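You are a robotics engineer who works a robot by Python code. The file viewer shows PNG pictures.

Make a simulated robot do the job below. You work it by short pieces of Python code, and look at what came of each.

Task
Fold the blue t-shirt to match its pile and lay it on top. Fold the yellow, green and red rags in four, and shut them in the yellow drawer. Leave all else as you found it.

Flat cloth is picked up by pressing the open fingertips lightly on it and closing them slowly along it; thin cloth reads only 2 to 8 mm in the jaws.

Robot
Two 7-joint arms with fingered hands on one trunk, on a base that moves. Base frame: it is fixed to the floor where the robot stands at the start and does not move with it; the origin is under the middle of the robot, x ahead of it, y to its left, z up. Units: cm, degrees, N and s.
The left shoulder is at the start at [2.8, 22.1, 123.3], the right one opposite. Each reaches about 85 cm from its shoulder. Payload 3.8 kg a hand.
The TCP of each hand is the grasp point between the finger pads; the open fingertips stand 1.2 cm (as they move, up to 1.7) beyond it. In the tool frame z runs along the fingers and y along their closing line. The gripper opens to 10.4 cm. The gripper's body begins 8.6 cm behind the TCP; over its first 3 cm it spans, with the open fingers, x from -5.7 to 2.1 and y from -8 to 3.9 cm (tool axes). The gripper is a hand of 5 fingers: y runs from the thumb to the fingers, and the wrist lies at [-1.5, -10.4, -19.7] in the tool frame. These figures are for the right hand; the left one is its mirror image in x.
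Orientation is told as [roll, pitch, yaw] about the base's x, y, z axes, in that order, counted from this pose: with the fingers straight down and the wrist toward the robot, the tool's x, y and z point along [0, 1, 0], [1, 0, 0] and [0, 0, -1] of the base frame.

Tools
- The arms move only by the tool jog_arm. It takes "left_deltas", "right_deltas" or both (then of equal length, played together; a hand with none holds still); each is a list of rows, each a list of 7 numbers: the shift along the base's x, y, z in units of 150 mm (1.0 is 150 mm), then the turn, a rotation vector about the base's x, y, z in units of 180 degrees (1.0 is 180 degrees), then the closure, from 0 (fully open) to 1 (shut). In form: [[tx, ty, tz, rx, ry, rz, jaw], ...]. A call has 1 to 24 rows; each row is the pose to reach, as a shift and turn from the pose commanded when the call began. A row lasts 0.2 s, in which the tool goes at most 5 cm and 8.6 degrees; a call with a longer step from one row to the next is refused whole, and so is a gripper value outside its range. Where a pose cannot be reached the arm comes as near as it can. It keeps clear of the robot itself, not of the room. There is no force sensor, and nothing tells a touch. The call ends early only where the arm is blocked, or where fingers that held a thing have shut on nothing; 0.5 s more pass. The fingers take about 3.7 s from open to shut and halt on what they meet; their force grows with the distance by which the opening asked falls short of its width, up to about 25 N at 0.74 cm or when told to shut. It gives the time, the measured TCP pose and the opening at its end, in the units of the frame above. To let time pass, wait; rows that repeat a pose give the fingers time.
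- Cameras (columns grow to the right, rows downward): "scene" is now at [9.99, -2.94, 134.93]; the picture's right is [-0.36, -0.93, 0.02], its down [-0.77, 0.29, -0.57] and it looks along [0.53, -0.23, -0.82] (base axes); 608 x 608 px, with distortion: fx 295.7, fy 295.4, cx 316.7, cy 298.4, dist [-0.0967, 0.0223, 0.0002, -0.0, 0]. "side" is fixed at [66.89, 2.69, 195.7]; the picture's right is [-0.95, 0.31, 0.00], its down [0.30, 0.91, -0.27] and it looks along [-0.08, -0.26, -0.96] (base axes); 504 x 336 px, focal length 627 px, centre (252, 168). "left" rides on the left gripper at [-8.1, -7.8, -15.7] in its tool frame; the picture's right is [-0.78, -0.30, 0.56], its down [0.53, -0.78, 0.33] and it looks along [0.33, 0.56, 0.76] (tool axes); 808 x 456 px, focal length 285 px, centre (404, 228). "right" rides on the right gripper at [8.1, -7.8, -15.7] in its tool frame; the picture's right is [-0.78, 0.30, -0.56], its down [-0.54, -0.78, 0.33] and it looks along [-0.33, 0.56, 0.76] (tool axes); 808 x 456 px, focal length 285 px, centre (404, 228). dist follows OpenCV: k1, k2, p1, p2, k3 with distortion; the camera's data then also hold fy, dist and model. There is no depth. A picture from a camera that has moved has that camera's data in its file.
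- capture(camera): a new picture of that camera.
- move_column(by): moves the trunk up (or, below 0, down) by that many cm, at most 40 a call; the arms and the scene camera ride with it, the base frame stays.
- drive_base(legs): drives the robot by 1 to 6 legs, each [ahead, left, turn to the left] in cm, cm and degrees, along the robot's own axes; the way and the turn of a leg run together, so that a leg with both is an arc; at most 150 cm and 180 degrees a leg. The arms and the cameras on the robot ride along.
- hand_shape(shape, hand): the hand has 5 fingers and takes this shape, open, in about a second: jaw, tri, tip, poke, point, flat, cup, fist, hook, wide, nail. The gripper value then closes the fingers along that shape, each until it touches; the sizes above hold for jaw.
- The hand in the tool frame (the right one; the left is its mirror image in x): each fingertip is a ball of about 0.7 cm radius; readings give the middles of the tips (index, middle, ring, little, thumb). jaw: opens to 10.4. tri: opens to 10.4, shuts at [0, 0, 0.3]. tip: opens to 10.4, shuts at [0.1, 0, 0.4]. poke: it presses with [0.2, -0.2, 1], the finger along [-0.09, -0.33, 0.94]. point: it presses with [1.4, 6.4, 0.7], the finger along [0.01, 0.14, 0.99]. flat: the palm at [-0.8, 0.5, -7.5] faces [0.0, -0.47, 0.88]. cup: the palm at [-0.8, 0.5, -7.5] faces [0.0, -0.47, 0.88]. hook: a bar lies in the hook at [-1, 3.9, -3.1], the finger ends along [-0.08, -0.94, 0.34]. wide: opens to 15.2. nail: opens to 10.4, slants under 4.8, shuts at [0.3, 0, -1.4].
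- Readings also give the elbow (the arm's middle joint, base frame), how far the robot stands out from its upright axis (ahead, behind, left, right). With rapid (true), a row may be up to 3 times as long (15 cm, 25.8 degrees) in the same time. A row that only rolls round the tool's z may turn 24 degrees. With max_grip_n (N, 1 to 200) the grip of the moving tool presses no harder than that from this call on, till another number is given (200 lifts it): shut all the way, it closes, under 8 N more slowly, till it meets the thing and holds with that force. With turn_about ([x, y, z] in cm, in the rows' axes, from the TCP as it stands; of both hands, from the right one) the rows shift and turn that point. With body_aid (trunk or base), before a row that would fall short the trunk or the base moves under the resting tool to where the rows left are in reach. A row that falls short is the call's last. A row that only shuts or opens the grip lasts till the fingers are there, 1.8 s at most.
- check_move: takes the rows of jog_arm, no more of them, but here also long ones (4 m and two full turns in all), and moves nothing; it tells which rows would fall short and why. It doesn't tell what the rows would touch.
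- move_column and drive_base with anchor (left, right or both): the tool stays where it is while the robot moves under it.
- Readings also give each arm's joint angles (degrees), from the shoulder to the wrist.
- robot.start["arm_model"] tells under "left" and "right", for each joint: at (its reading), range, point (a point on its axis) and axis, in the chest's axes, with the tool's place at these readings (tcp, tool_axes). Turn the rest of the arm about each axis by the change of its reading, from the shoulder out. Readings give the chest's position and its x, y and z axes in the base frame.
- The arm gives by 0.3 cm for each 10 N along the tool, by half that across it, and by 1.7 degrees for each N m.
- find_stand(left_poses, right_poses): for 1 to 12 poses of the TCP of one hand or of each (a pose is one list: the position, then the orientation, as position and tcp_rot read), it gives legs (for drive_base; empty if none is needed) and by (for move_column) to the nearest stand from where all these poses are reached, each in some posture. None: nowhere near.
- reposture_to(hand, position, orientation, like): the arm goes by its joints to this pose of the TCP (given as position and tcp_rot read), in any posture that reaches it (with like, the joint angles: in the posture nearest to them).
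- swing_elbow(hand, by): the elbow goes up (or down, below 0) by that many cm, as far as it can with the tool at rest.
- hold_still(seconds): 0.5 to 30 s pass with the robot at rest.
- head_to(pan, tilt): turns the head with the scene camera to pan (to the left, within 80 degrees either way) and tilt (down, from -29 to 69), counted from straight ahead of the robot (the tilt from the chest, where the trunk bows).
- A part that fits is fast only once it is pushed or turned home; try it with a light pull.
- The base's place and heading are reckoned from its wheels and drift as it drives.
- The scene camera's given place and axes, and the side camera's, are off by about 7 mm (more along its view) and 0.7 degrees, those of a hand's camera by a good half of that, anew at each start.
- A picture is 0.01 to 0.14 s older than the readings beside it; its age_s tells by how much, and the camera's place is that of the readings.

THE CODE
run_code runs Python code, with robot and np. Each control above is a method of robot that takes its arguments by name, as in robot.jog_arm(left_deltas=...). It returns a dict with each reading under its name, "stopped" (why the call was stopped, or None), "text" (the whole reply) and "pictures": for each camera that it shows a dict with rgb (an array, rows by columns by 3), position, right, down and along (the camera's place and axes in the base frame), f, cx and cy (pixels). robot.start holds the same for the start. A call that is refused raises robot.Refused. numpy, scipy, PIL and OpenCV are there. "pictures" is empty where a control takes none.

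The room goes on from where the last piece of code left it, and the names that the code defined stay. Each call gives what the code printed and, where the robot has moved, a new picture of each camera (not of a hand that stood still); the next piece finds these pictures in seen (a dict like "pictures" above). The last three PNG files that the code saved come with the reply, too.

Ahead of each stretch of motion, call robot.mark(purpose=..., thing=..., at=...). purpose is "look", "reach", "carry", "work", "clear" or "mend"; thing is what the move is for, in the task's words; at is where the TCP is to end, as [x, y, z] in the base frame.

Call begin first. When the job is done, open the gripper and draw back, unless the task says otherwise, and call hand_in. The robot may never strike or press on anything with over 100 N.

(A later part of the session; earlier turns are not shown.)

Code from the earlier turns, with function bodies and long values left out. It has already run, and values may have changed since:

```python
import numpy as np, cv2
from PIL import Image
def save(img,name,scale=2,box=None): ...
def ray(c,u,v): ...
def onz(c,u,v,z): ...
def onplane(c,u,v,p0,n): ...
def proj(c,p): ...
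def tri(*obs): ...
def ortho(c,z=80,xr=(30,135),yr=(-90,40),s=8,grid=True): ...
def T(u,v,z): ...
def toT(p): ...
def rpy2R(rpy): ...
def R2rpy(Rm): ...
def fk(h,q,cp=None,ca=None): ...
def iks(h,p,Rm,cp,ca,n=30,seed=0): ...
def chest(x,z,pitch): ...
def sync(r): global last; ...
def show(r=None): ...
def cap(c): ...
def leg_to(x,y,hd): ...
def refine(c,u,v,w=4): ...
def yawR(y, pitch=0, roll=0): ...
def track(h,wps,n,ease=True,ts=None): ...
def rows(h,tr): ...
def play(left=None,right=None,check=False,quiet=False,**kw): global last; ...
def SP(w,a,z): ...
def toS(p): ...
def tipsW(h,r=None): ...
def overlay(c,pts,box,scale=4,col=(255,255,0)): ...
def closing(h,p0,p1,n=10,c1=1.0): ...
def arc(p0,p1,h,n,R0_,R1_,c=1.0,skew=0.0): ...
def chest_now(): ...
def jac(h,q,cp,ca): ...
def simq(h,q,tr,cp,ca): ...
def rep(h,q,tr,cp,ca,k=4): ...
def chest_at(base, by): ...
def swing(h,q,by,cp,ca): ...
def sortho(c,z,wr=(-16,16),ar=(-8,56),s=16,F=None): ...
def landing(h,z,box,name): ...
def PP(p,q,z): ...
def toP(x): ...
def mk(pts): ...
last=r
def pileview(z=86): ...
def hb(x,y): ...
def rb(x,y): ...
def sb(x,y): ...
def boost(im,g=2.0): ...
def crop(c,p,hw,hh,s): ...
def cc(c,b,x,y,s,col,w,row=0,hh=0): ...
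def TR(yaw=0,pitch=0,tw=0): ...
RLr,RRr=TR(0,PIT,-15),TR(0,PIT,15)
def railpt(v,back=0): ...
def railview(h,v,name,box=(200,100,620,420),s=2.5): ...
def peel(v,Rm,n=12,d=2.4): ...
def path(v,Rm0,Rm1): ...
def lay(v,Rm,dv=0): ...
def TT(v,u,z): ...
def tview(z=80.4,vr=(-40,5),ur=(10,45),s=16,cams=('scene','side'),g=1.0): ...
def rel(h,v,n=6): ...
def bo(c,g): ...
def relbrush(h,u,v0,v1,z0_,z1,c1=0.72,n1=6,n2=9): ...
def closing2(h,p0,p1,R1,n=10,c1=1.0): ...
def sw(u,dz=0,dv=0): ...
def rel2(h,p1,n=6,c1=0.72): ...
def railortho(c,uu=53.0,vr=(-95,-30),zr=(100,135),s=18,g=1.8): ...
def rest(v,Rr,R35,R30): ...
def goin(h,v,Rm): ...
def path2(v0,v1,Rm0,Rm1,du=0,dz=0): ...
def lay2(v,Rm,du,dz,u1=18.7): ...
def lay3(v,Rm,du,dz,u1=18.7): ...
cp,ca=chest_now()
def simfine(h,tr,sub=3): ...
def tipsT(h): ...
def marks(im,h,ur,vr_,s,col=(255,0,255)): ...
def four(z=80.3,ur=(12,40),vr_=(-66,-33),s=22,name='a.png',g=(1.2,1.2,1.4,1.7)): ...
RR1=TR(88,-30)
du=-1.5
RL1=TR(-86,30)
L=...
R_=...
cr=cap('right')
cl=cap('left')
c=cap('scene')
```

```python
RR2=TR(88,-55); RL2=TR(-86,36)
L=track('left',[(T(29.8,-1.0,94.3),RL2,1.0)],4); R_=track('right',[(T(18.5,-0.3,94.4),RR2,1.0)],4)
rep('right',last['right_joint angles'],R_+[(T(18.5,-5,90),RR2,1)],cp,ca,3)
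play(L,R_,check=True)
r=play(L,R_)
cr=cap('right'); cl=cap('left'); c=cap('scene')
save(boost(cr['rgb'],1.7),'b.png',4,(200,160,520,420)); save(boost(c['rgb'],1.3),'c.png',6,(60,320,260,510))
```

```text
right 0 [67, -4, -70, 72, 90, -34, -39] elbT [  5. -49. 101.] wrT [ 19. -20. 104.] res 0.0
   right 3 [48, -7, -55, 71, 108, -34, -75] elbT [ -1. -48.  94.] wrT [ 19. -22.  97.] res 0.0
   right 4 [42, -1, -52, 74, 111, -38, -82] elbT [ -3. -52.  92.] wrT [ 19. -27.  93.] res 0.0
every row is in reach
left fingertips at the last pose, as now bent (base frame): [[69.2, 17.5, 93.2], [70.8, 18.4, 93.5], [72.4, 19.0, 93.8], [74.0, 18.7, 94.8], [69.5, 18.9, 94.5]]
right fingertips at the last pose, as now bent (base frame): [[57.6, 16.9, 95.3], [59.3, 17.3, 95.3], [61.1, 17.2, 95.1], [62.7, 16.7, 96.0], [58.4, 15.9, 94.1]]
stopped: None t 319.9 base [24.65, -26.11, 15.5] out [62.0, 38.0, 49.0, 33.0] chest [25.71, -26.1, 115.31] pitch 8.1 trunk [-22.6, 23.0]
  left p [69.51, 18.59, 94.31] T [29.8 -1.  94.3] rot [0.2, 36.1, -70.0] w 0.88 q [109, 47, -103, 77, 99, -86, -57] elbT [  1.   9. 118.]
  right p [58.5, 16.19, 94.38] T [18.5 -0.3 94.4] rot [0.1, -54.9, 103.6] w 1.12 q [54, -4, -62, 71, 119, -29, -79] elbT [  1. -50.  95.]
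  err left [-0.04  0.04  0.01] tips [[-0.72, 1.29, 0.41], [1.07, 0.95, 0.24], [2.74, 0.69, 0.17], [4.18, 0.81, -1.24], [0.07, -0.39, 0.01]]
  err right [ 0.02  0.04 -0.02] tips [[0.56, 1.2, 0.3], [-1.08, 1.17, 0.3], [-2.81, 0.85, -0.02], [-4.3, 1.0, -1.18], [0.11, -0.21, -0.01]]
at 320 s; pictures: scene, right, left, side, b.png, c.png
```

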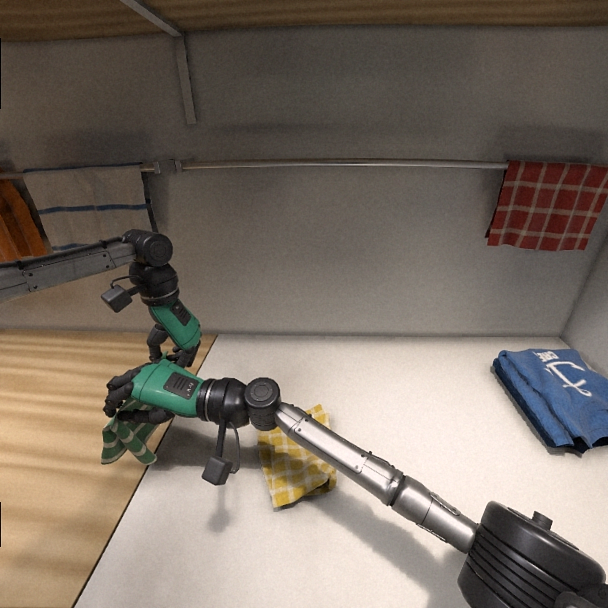

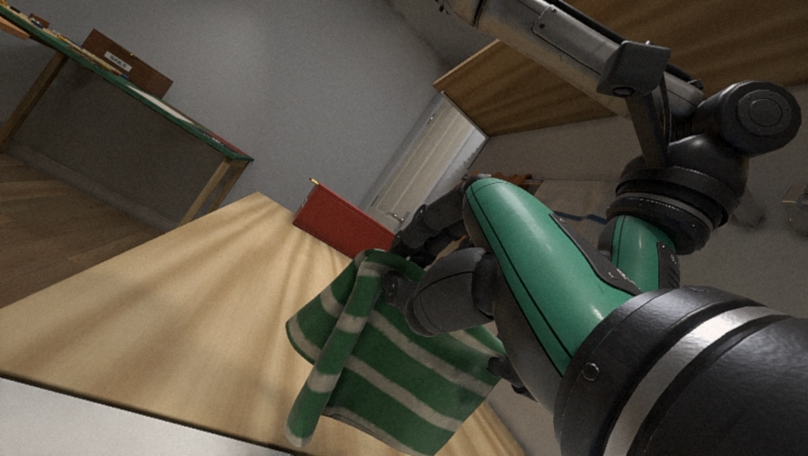

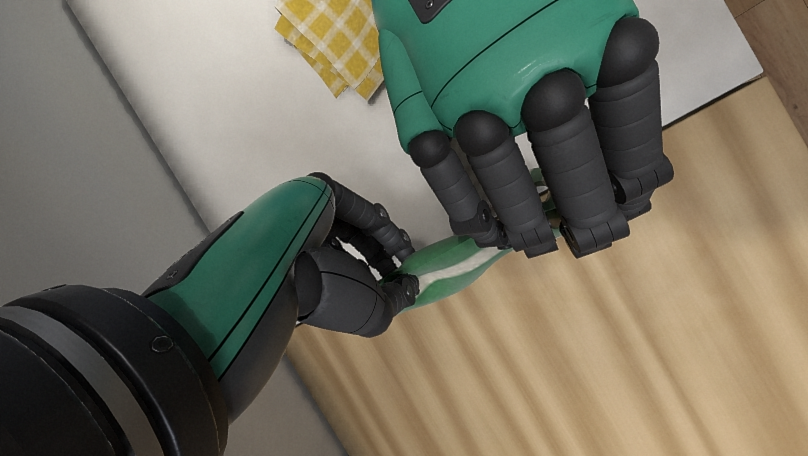

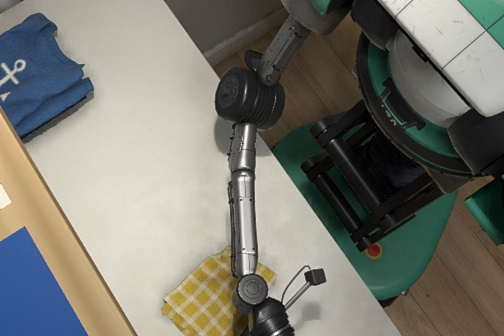

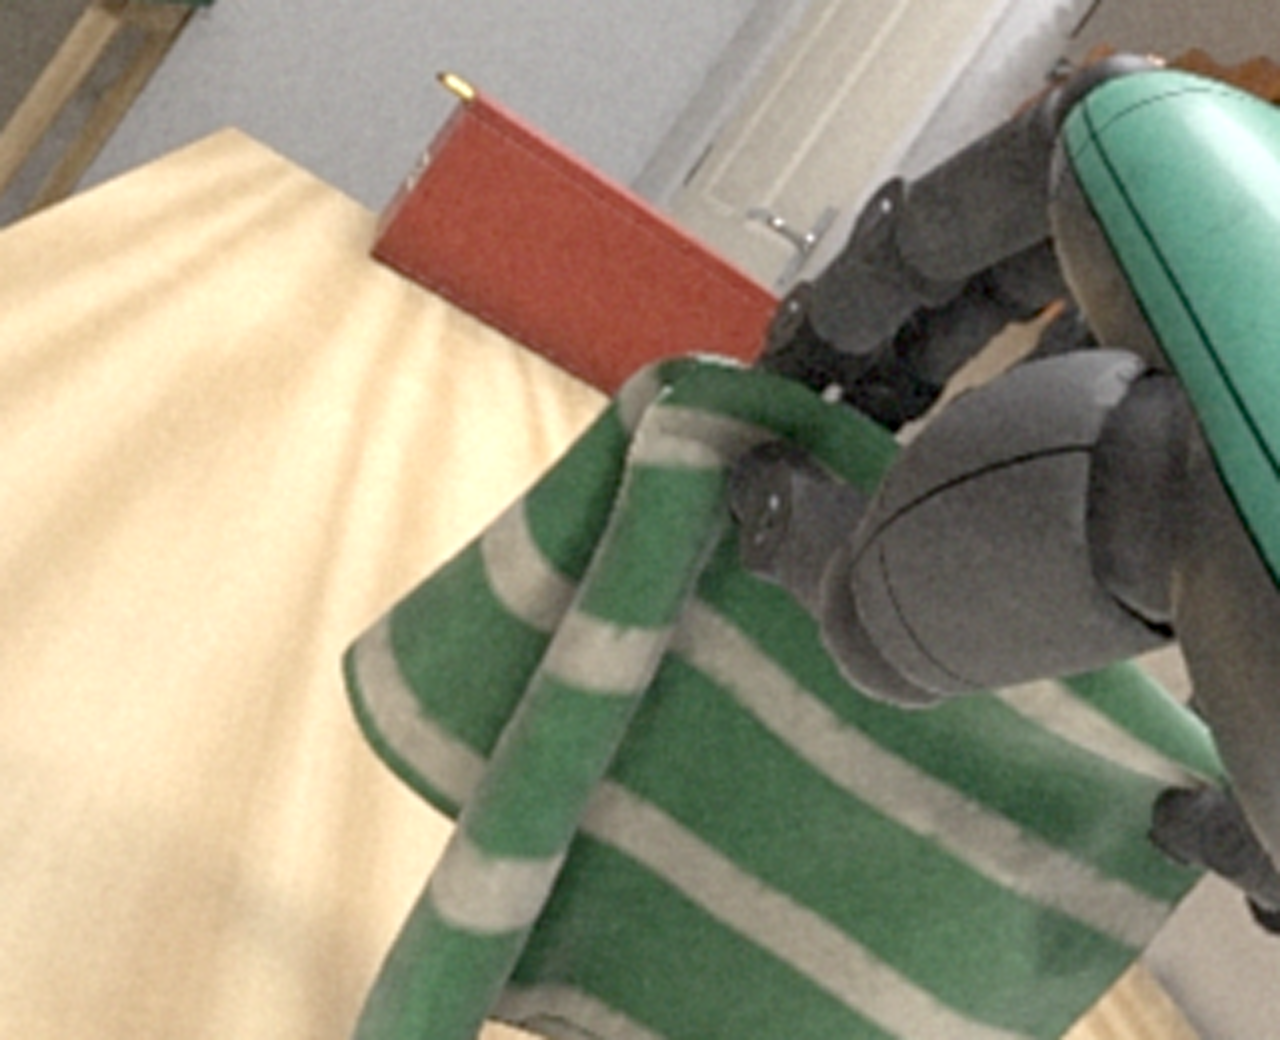

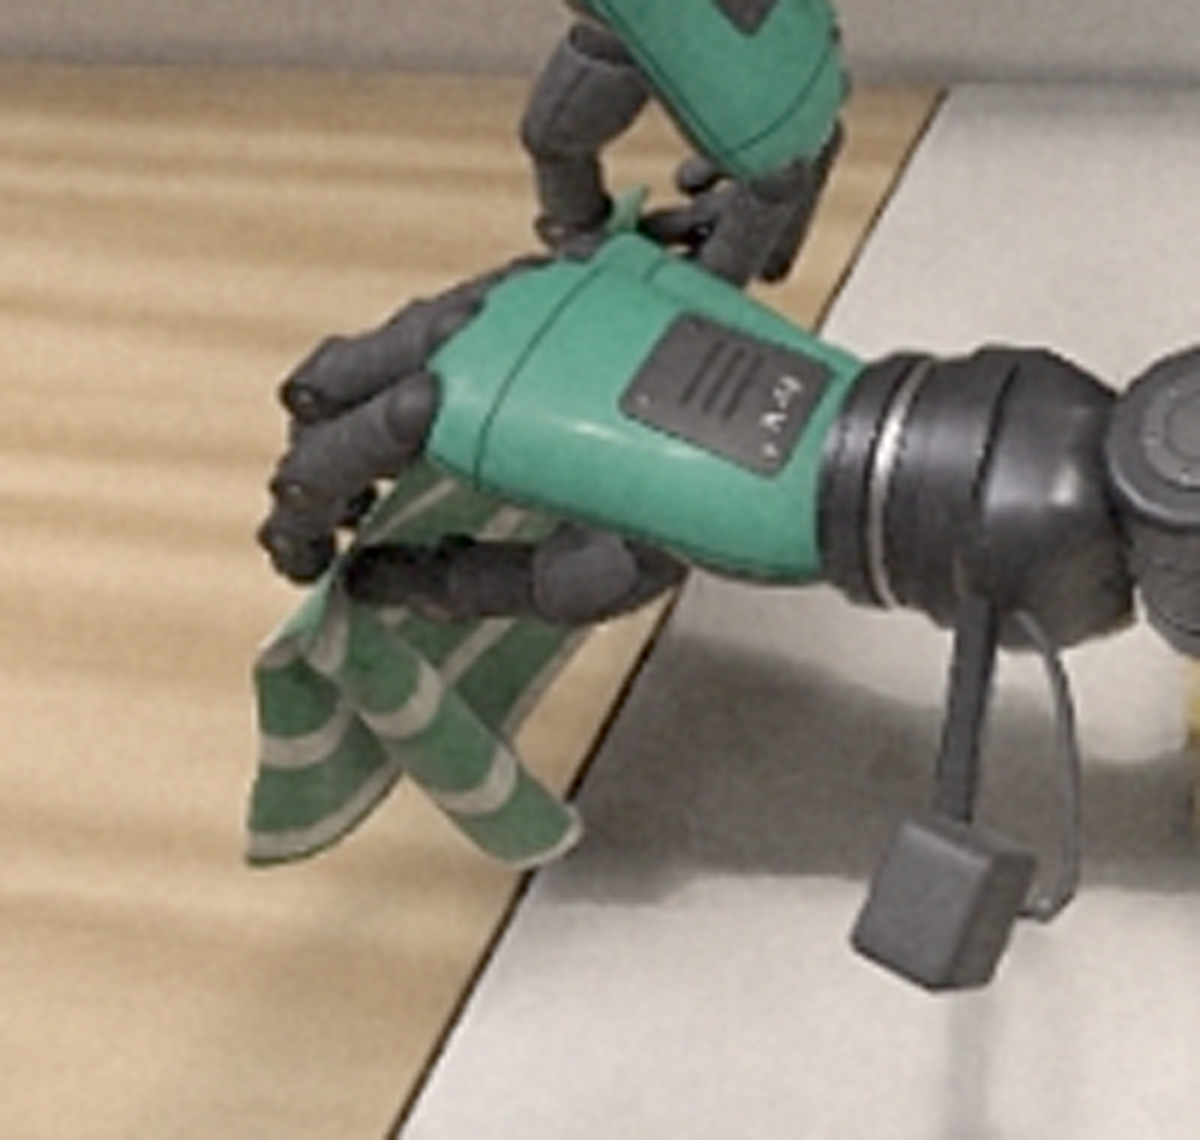

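```python
robot.mark(purpose='carry',thing='green rag',at=list(T(29.8,-15.6,82.7)))
L=track('left',[(T(29.8,-4.0,91.1),None,1.0),(T(29.8,-8.7,88.4),TR(-86,33),1.0)],8,ease=False)
R_=track('right',[(T(18.5,-3.3,91.2),TR(88,-53),1.0),(T(18.5,-8.0,88.4),TR(88,-45),1.0)],8,ease=False)
rep('right',last['right_joint angles'],R_+[(T(18.5,-11.5,85.5),TR(88,-38),1),(T(18.5,-15,82.5),RR1,1)],cp,ca,3)
r=play(L,R_)
cr=cap('right'); cl=cap('left'); c=cap('scene')
save(boost(cr['rgb'],1.7),'b.png',4,(200,160,520,420)); save(boost(c['rgb'],1.3),'c.png',6,(90,340,290,530))
```

```text
right 0 [52, -3, -62, 71, 119, -30, -80] elbT [  1. -50.  95.] wrT [ 19. -23.  96.] res 0.0
   right 3 [51, 2, -63, 74, 119, -31, -79] elbT [  0. -53.  94.] wrT [ 19. -26.  95.] res 0.0
   right 6 [54, 8, -67, 79, 116, -30, -73] elbT [  1. -56.  95.] wrT [ 19. -28.  95.] res 0.0
   right 9 [62, 21, -79, 86, 107, -30, -56] elbT [  2. -62.  99.] wrT [ 19. -34.  94.] res 0.0
stopped: None t 322.4 base [24.65, -26.11, 15.5] out [62.0, 38.0, 46.0, 33.0] chest [25.71, -26.13, 115.41] pitch 8.0 trunk [-22.6, 23.0]
  left p [71.6, 11.09, 88.38] T [29.7 -8.7 88.4] rot [-0.2, 33.2, -70.2] w 0.88 q [102, 40, -104, 78, 99, -78, -50] elbT [  4.   6. 116.]
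  right p [60.64, 8.7, 88.4] T [18.5 -8.1 88.4] rot [-0.1, -45.1, 103.7] w 1.12 q [56, 11, -70, 81, 118, -28, -72] elbT [  2. -57.  96.]
  err left [-0.04 -0.05 -0.02] tips [[-0.72, 1.29, 0.41], [1.07, 0.95, 0.24], [2.74, 0.69, 0.17], [4.18, 0.81, -1.24], [0.07, -0.39, 0.01]]
  err right [ 0.06 -0.04  0.  ] tips [[0.56, 1.2, 0.3], [-1.08, 1.17, 0.3], [-2.81, 0.85, -0.02], [-4.3, 1.0, -1.18], [0.11, -0.21, -0.01]]
at 323 s; pictures: scene, right, left, side, b.png, c.png
```

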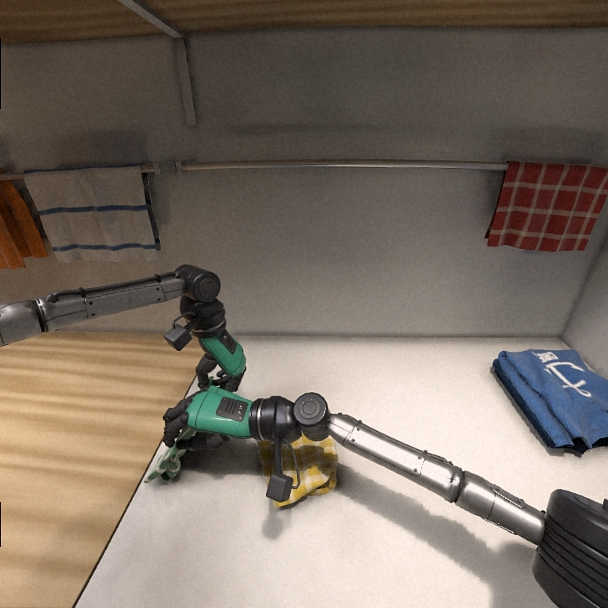

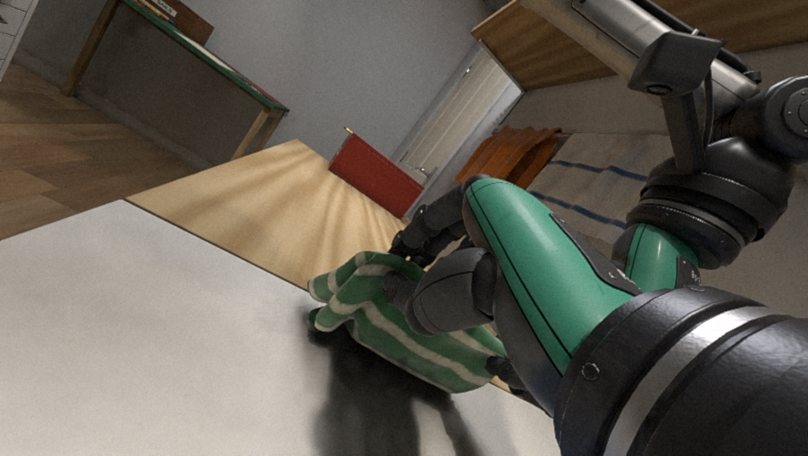

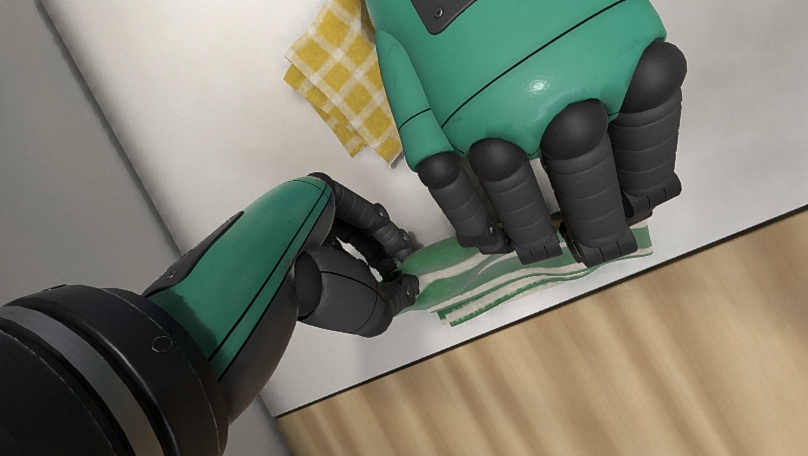

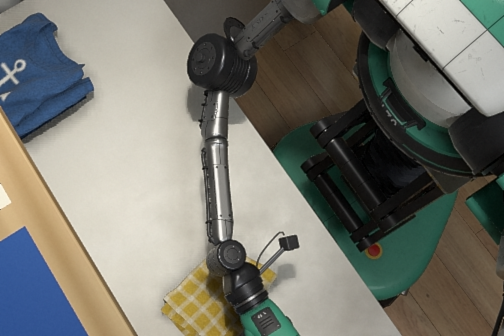

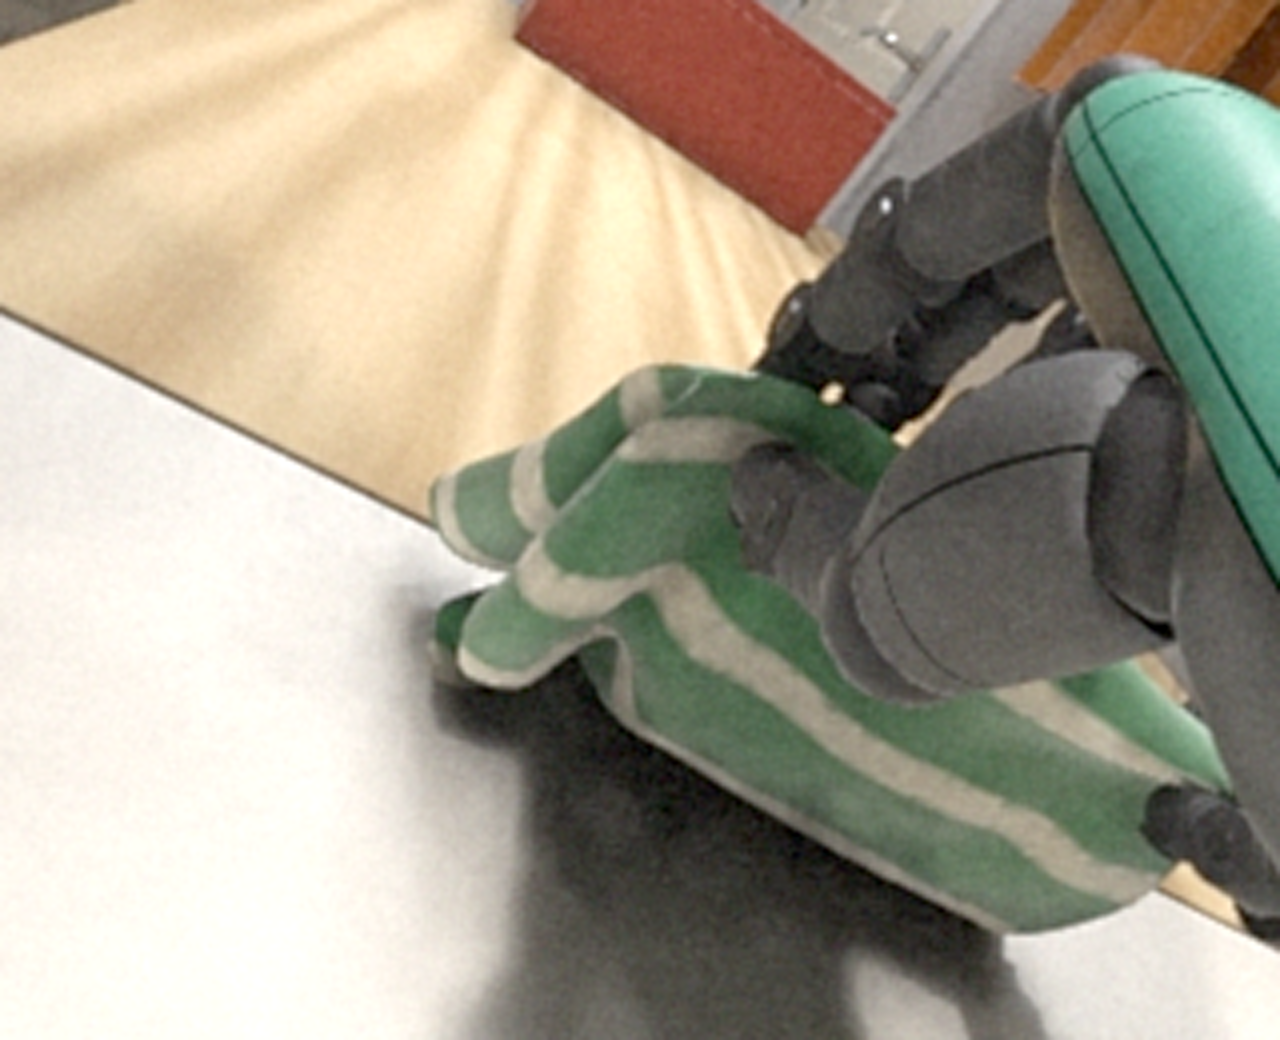

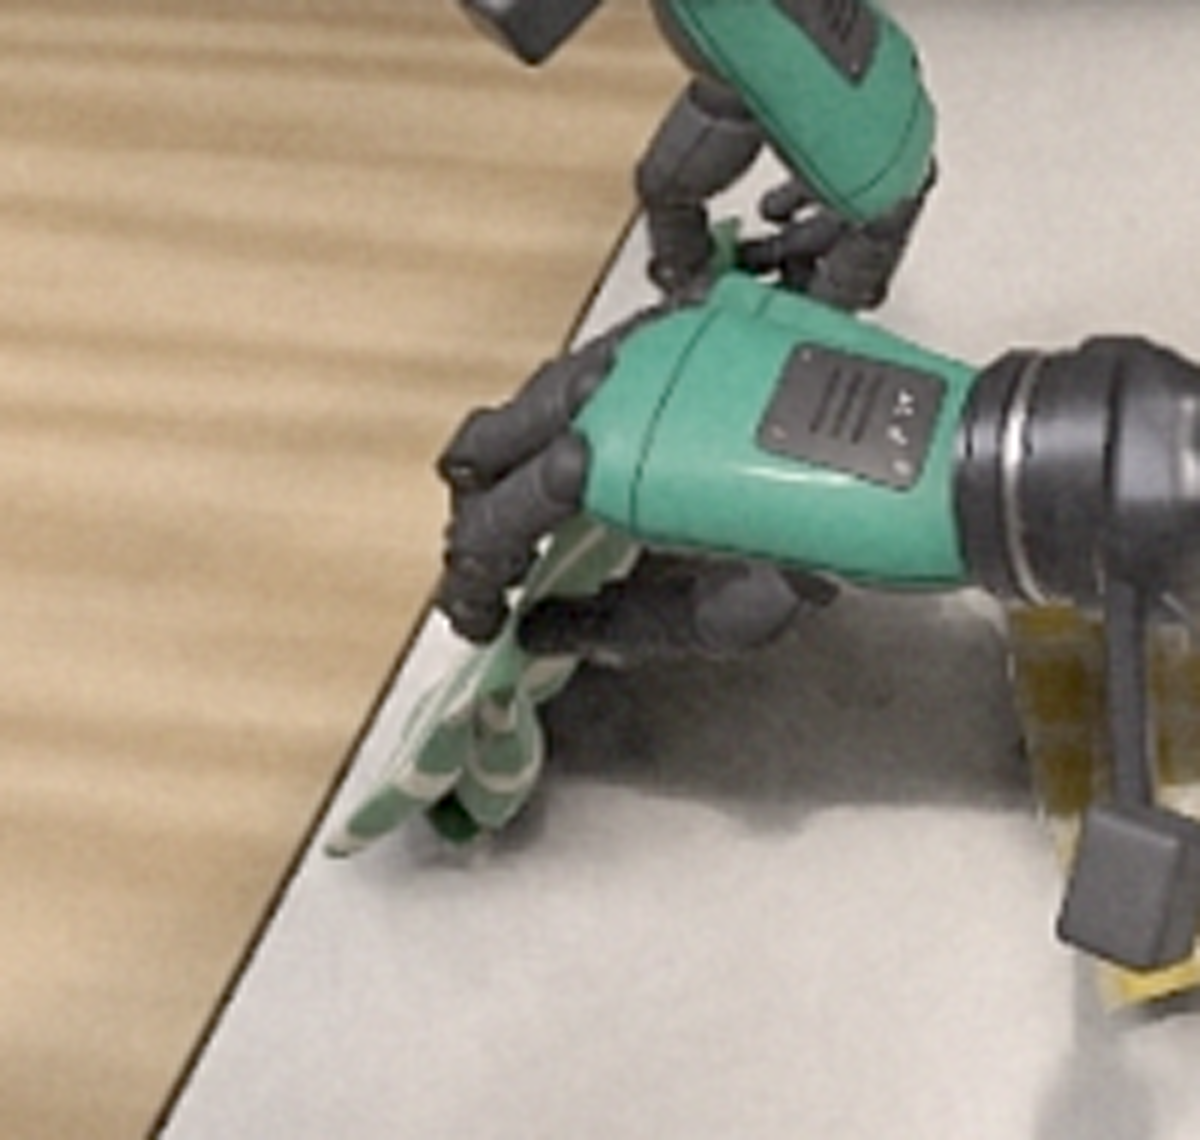

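```python
L=track('left',[(T(29.8,-11.9,85.8),None,1.0),(T(29.8,-14.7,83.0),RL1,1.0)],8)
R_=track('right',[(T(18.5,-11.5,85.6),TR(88,-38),1.0),(T(18.5,-14.6,82.6),RR1,1.0)],8)
r=play(L,R_)
cr=cap('right'); cl=cap('left'); c=cap('scene')
save(boost(cr['rgb'],1.7),'b.png',4,(240,160,560,420)); save(boost(c['rgb'],1.3),'c.png',6,(120,350,320,530))
```

```text
stopped: None t 325.3 base [24.65, -26.11, 15.5] out [62.0, 38.0, 43.0, 36.0] chest [25.75, -26.09, 115.3] pitch 8.1 trunk [-22.6, 23.0]
  left p [73.29, 5.36, 82.99] T [ 29.8 -14.7  83. ] rot [0.0, 30.2, -70.1] w 0.88 q [97, 33, -105, 75, 98, -70, -46] elbT [  6.   3. 114.]
  right p [62.42, 2.39, 82.63] T [ 18.5 -14.6  82.6] rot [-0.1, -30.0, 103.6] w 1.12 q [66, 21, -83, 86, 111, -27, -57] elbT [  3. -62. 100.]
  err left [ 0.01 -0.01 -0.01] tips [[-0.72, 1.29, 0.41], [1.07, 0.95, 0.24], [2.74, 0.69, 0.17], [4.18, 0.81, -1.24], [0.07, -0.39, 0.01]]
  err right [0.04 0.   0.03] tips [[0.56, 1.2, 0.3], [-1.08, 1.17, 0.3], [-2.81, 0.85, -0.02], [-4.3, 1.0, -1.18], [0.08, -0.36, -0.01]]
at 325 s; pictures: scene, right, left, side, b.png, c.png
```

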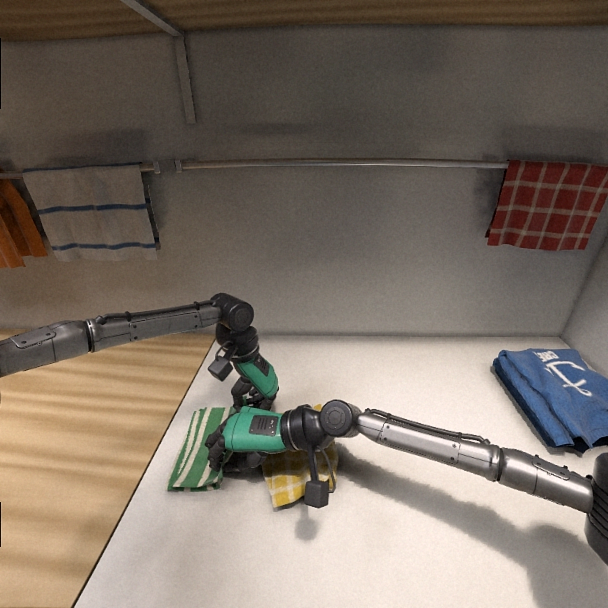

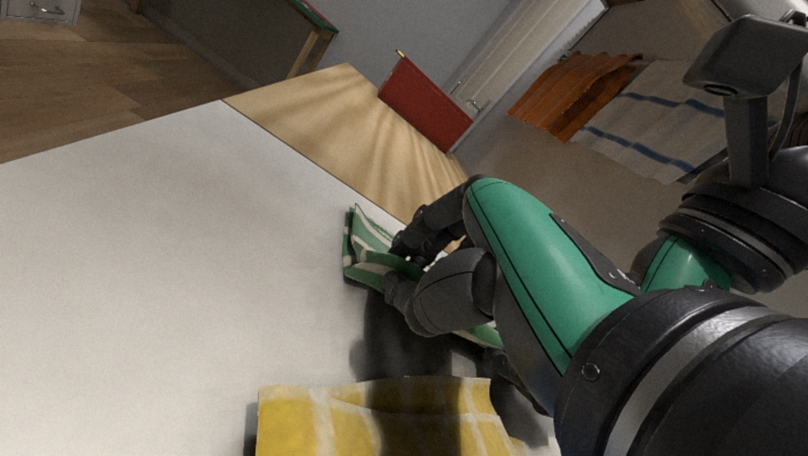

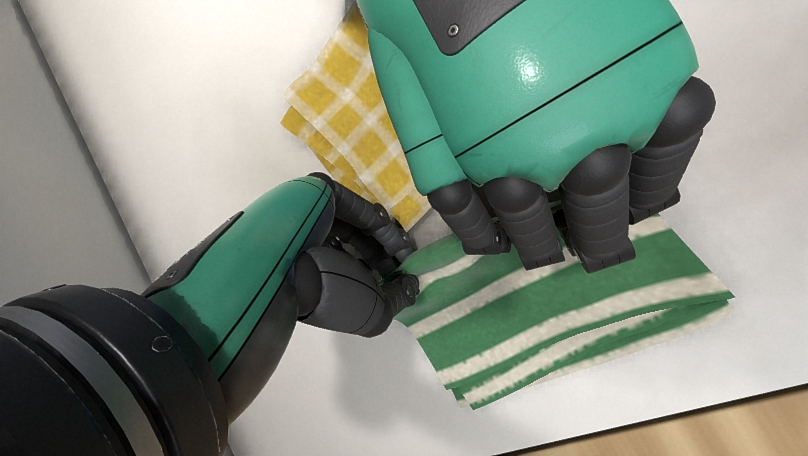

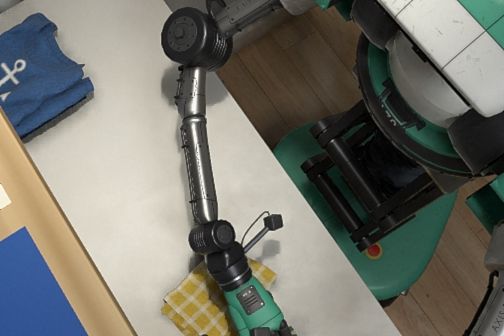

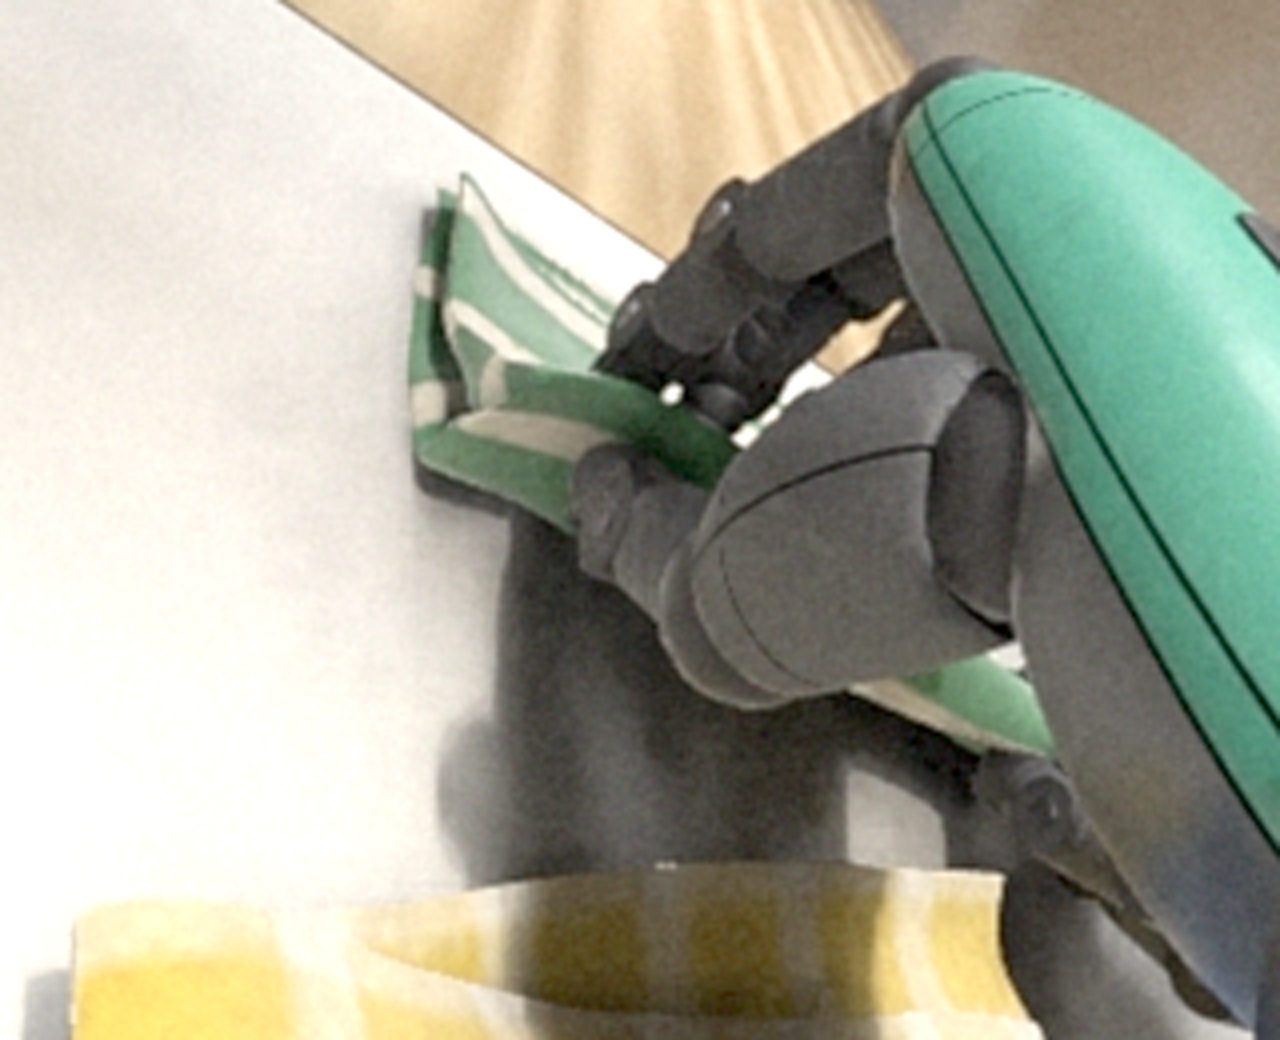

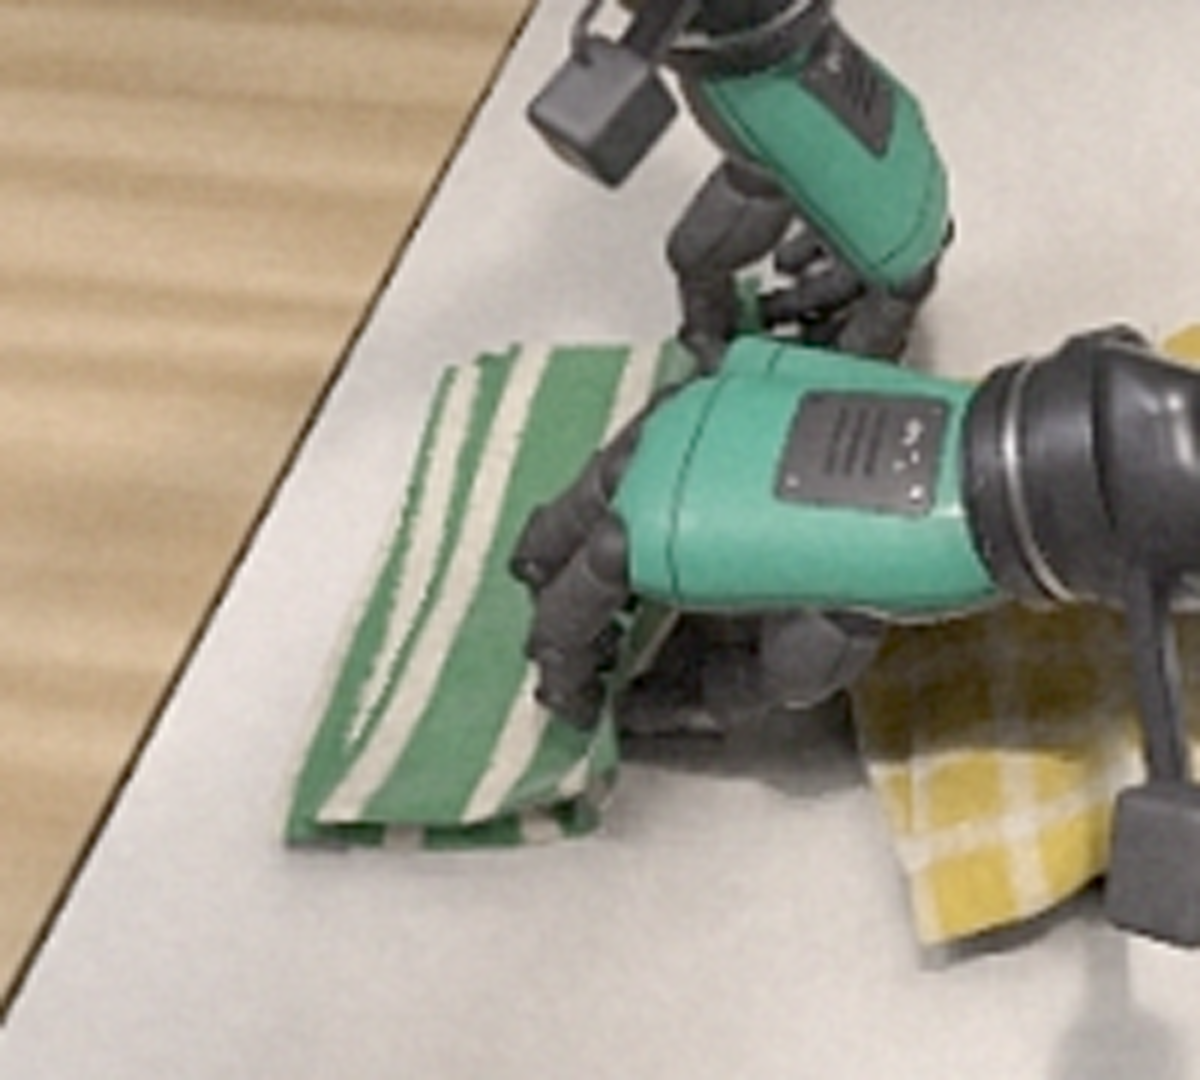

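```python
robot.mark(purpose='clear',thing='green rag',at=list(T(29.8,-15.3,83.3)))
r=play(rel2('left',T(29.8,-15.2,83.4),c1=0.75),rel2('right',T(18.5,-15.2,83.0),c1=0.73),quiet=True)
c=cap('scene'); save(boost(c['rgb'],1.3),'c.png',6,(120,350,320,530))
vx=-68.4
L=track('left',[(T(29.8,-16.8,86.5),None,0.72),(T(30,-15,95),TR(-62,8),0.66),(T(32,-14,104),TR(-35,-15,-6),0.62)],26,ts=[3,10,24])
res=[]
for v1 in (-26,-32):
 for y1,p1 in ((60,-15),(50,-5),(70,-25)):
  for y2,p2,v2 in ((20,-25,-50),(25,-35,-52),(10,-20,-55)):
    R_=track('right',[(T(18.5,-17,86.3),None,0.7),(T(22,v1,96),TR(y1,p1),0.66),(T(35,v2,115),TR(y2,p2,6),0.62),(railpt(vx,7),RRr,0.62),(railpt(vx,3.5),RRr,0.62)],26)
    o=simq('right',last['right_joint angles'],R_,cp,ca); Q=np.array([x[0] for x in o])
    res.append((round(np.abs(np.diff(Q,axis=0)).sum()),round(np.abs(np.diff(Q,axis=0)).max()),round(Q[:,5].max()),round(min(toT(x[1])[1] for x in o)),v1,y1,p1,y2,p2,v2,Q[-1].round().astype(int).tolist(),toT(o[-1][1]).round().tolist()))
for b in sorted(res)[:10]: print(b)
```

```text
(401, 7, -24, -81, -32, 70, -25, 25, -35, -52, [110, 46, -72, 50, 96, -35, -5], [1.0, -73.0, 121.0])
(411, 10, -22, -81, -26, 70, -25, 25, -35, -52, [112, 46, -74, 50, 97, -34, -5], [1.0, -73.0, 121.0])
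(430, 9, -24, -79, -32, 70, -25, 20, -25, -50, [110, 46, -71, 50, 95, -35, -5], [1.0, -73.0, 120.0])
(438, 14, -22, -81, -32, 60, -15, 25, -35, -52, [112, 46, -75, 50, 98, -33, -5], [1.0, -73.0, 121.0])
(442, 10, -22, -79, -26, 70, -25, 20, -25, -50, [111, 46, -73, 50, 97, -34, -5], [1.0, -73.0, 121.0])
(455, 14, -22, -79, -32, 60, -15, 20, -25, -50, [111, 46, -74, 50, 97, -34, -5], [1.0, -73.0, 121.0])
(474, 10, -24, -80, -32, 70, -25, 10, -20, -55, [110, 46, -70, 50, 94, -35, -5], [1.0, -73.0, 120.0])
(474, 18, -21, -79, -26, 60, -15, 20, -25, -50, [111, 46, -73, 50, 97, -34, -5], [1.0, -73.0, 121.0])
(476, 18, -21, -81, -26, 60, -15, 25, -35, -52, [112, 46, -75, 50, 98, -33, -5], [1.0, -73.0, 121.0])
(478, 16, -22, -79, -32, 50, -5, 20, -25, -50, [112, 46, -74, 50, 98, -34, -5], [1.0, -73.0, 121.0])
at 327 s; pictures: scene, right, left, side, c.png
```

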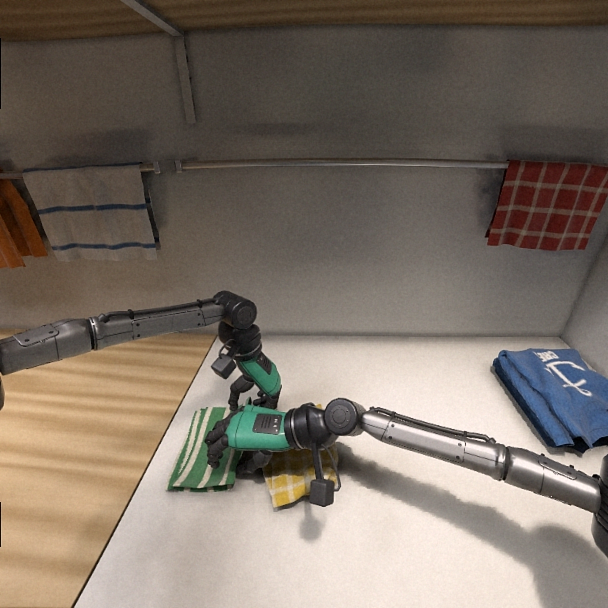

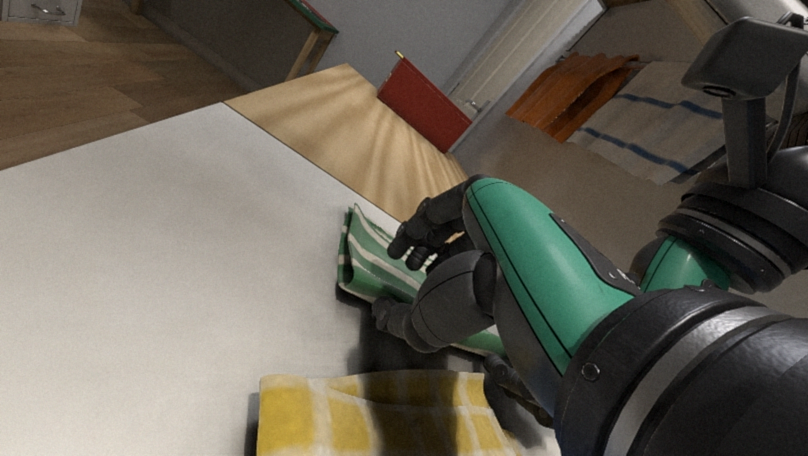

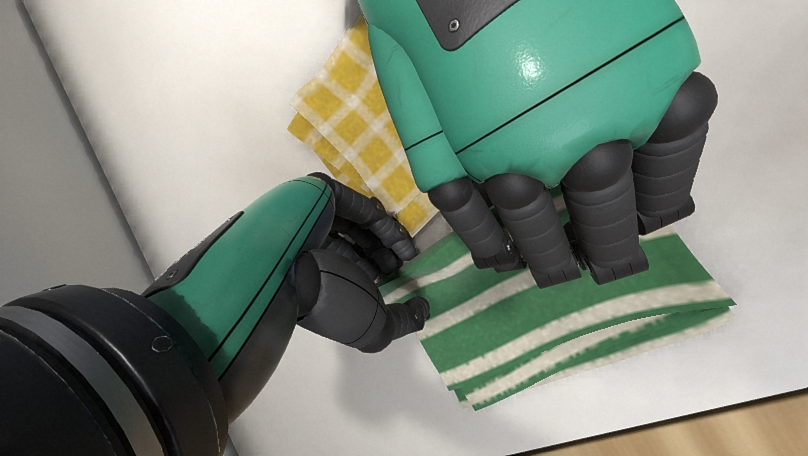

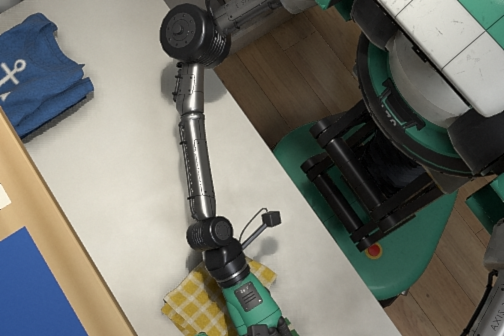

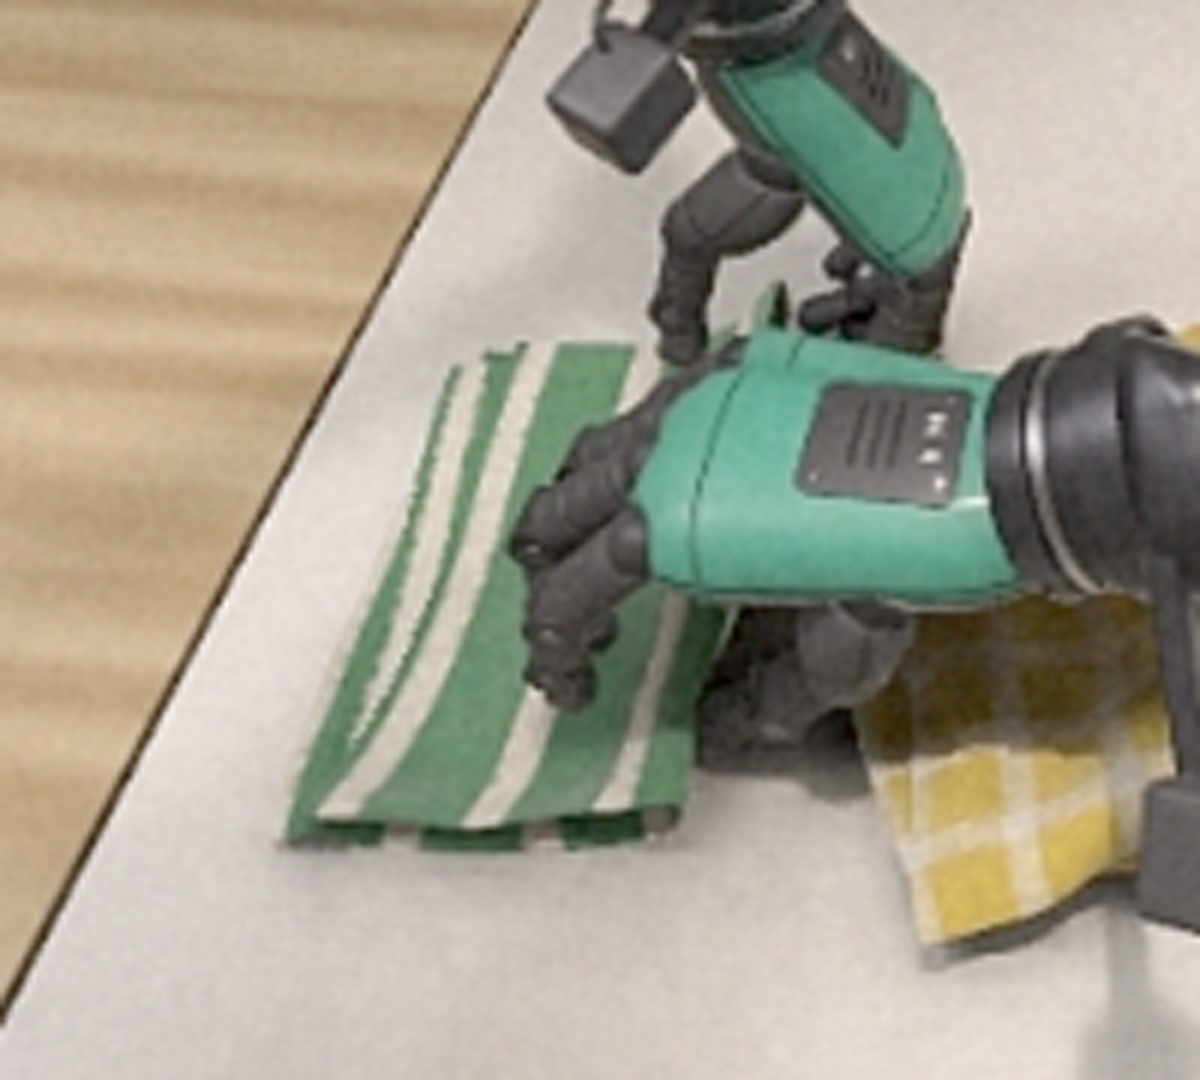

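```python
R_=track('right',[(T(18.5,-17,85.8),None,0.7),(T(22,-32,96),TR(70,-25),0.66),(T(35,-52,115),TR(25,-35,6),0.62),(railpt(vx,7),RRr,0.62),(railpt(vx,3.3),RRr,0.62)],30,ts=[7,25,54,78,84])
L=track('left',[(T(29.8,-17,86.2),None,0.72),(T(30,-15,95),TR(-62,8),0.66),(T(32,-14,106),TR(-30,-18,-6),0.62)],30,ts=[3,10,24])
rep('left',last['left_joint angles'],L,cp,ca,6); rep('right',last['right_joint angles'],R_,cp,ca,6)
play(L,R_,check=True)
robot.mark(purpose='reach',thing='red rag',at=list(railpt(vx,3.3)))
r=play(L,R_)
railview('right',vx,'b.png',box=(210,120,560,400),s=3.5)
Image.fromarray(tview(vr=(-40,2),ur=(8,40),s=20,cams=('scene',),g=1.2)).save('a.png')
```

```text
left 0 [97, 32, -104, 75, 99, -71, -45] elbT [  6.   3. 114.] wrT [ 31. -16. 106.] res 0.0
   left 6 [100, 35, -101, 78, 101, -71, -40] elbT [  5.   4. 115.] wrT [ 31. -16. 110.] res 0.0
   left 12 [103, 51, -95, 89, 106, -62, -26] elbT [  0.  11. 116.] wrT [ 28.  -8. 116.] res 0.0
   left 18 [106, 60, -93, 98, 104, -54, -13] elbT [ -3.  14. 117.] wrT [ 24.  -4. 120.] res 0.0
   left 24 [108, 65, -92, 104, 98, -46, 2] elbT [ -6.  15. 117.] wrT [ 21.  -3. 121.] res 0.0
   left 29 [109, 68, -92, 107, 91, -41, 14] elbT [ -7.  16. 117.] wrT [ 20.  -3. 121.] res 0.0
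   right 0 [66, 22, -83, 88, 111, -28, -56] elbT [  3. -63. 100.] wrT [ 19. -34.  95.] res 0.0
   right 6 [79, 39, -88, 106, 103, -23, -33] elbT [  2. -71. 107.] wrT [ 18. -42. 103.] res 0.0
   right 12 [93, 65, -85, 118, 96, -26, -8] elbT [ -6. -80. 114.] wrT [ 17. -56. 115.] res 0.0
   right 18 [104, 70, -79, 105, 84, -33, 18] elbT [ -8. -81. 117.] wrT [ 19. -65. 126.] res 0.0
   right 24 [113, 54, -73, 63, 94, -39, 1] elbT [ -2. -76. 121.] wrT [ 27. -75. 137.] res 0.0
   right 29 [110, 46, -72, 49, 96, -34, -5] elbT [  1. -73. 121.] wrT [ 31. -75. 134.] res 0.0
every row is in reach
left fingertips at the last pose, as now bent (base frame): [[77.0, 5.5, 106.3], [77.5, 7.2, 106.1], [77.9, 8.8, 106.2], [78.1, 10.4, 107.4], [73.4, 7.1, 105.0]]
right fingertips at the last pose, as now bent (base frame): [[110.0, -39.4, 130.0], [110.7, -40.9, 129.7], [111.2, -42.5, 129.6], [111.3, -44.2, 130.4], [107.3, -40.7, 127.0]]
stopped: None t 334.7 base [24.65, -26.11, 15.5] out [81.0, 38.0, 55.0, 48.0] chest [25.75, -26.1, 115.33] pitch 8.1 trunk [-22.6, 23.0]
  left p [75.27, 6.66, 105.9] T [ 32.1 -14.  105.9] rot [-6.1, -17.9, -14.4] w 3.92 q [110, 68, -93, 107, 92, -41, 13] elbT [ -7.  16. 117.]
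  right p [108.6, -40.45, 128.67] T [ 51.3 -68.4 128.7] rot [15.0, -45.0, 15.7] w 3.92 q [111, 46, -72, 49, 96, -34, -5] elbT [  1. -73. 121.]
  err left [ 0.07  0.02 -0.1 ] tips [[-0.6, 2.62, 0.35], [1.05, 2.7, 0.37], [2.82, 2.69, 0.02], [4.23, 2.87, -1.16], [-0.01, -2.7, 0.33]]
  err right [-0.01 -0.01  0.05] tips [[0.59, 2.6, 0.4], [-1.1, 2.69, 0.47], [-2.88, 2.65, 0.01], [-4.18, 2.9, -1.2], [0.01, -2.73, 0.34]]
at 335 s; pictures: scene, right, left, side, b.png, a.png
```

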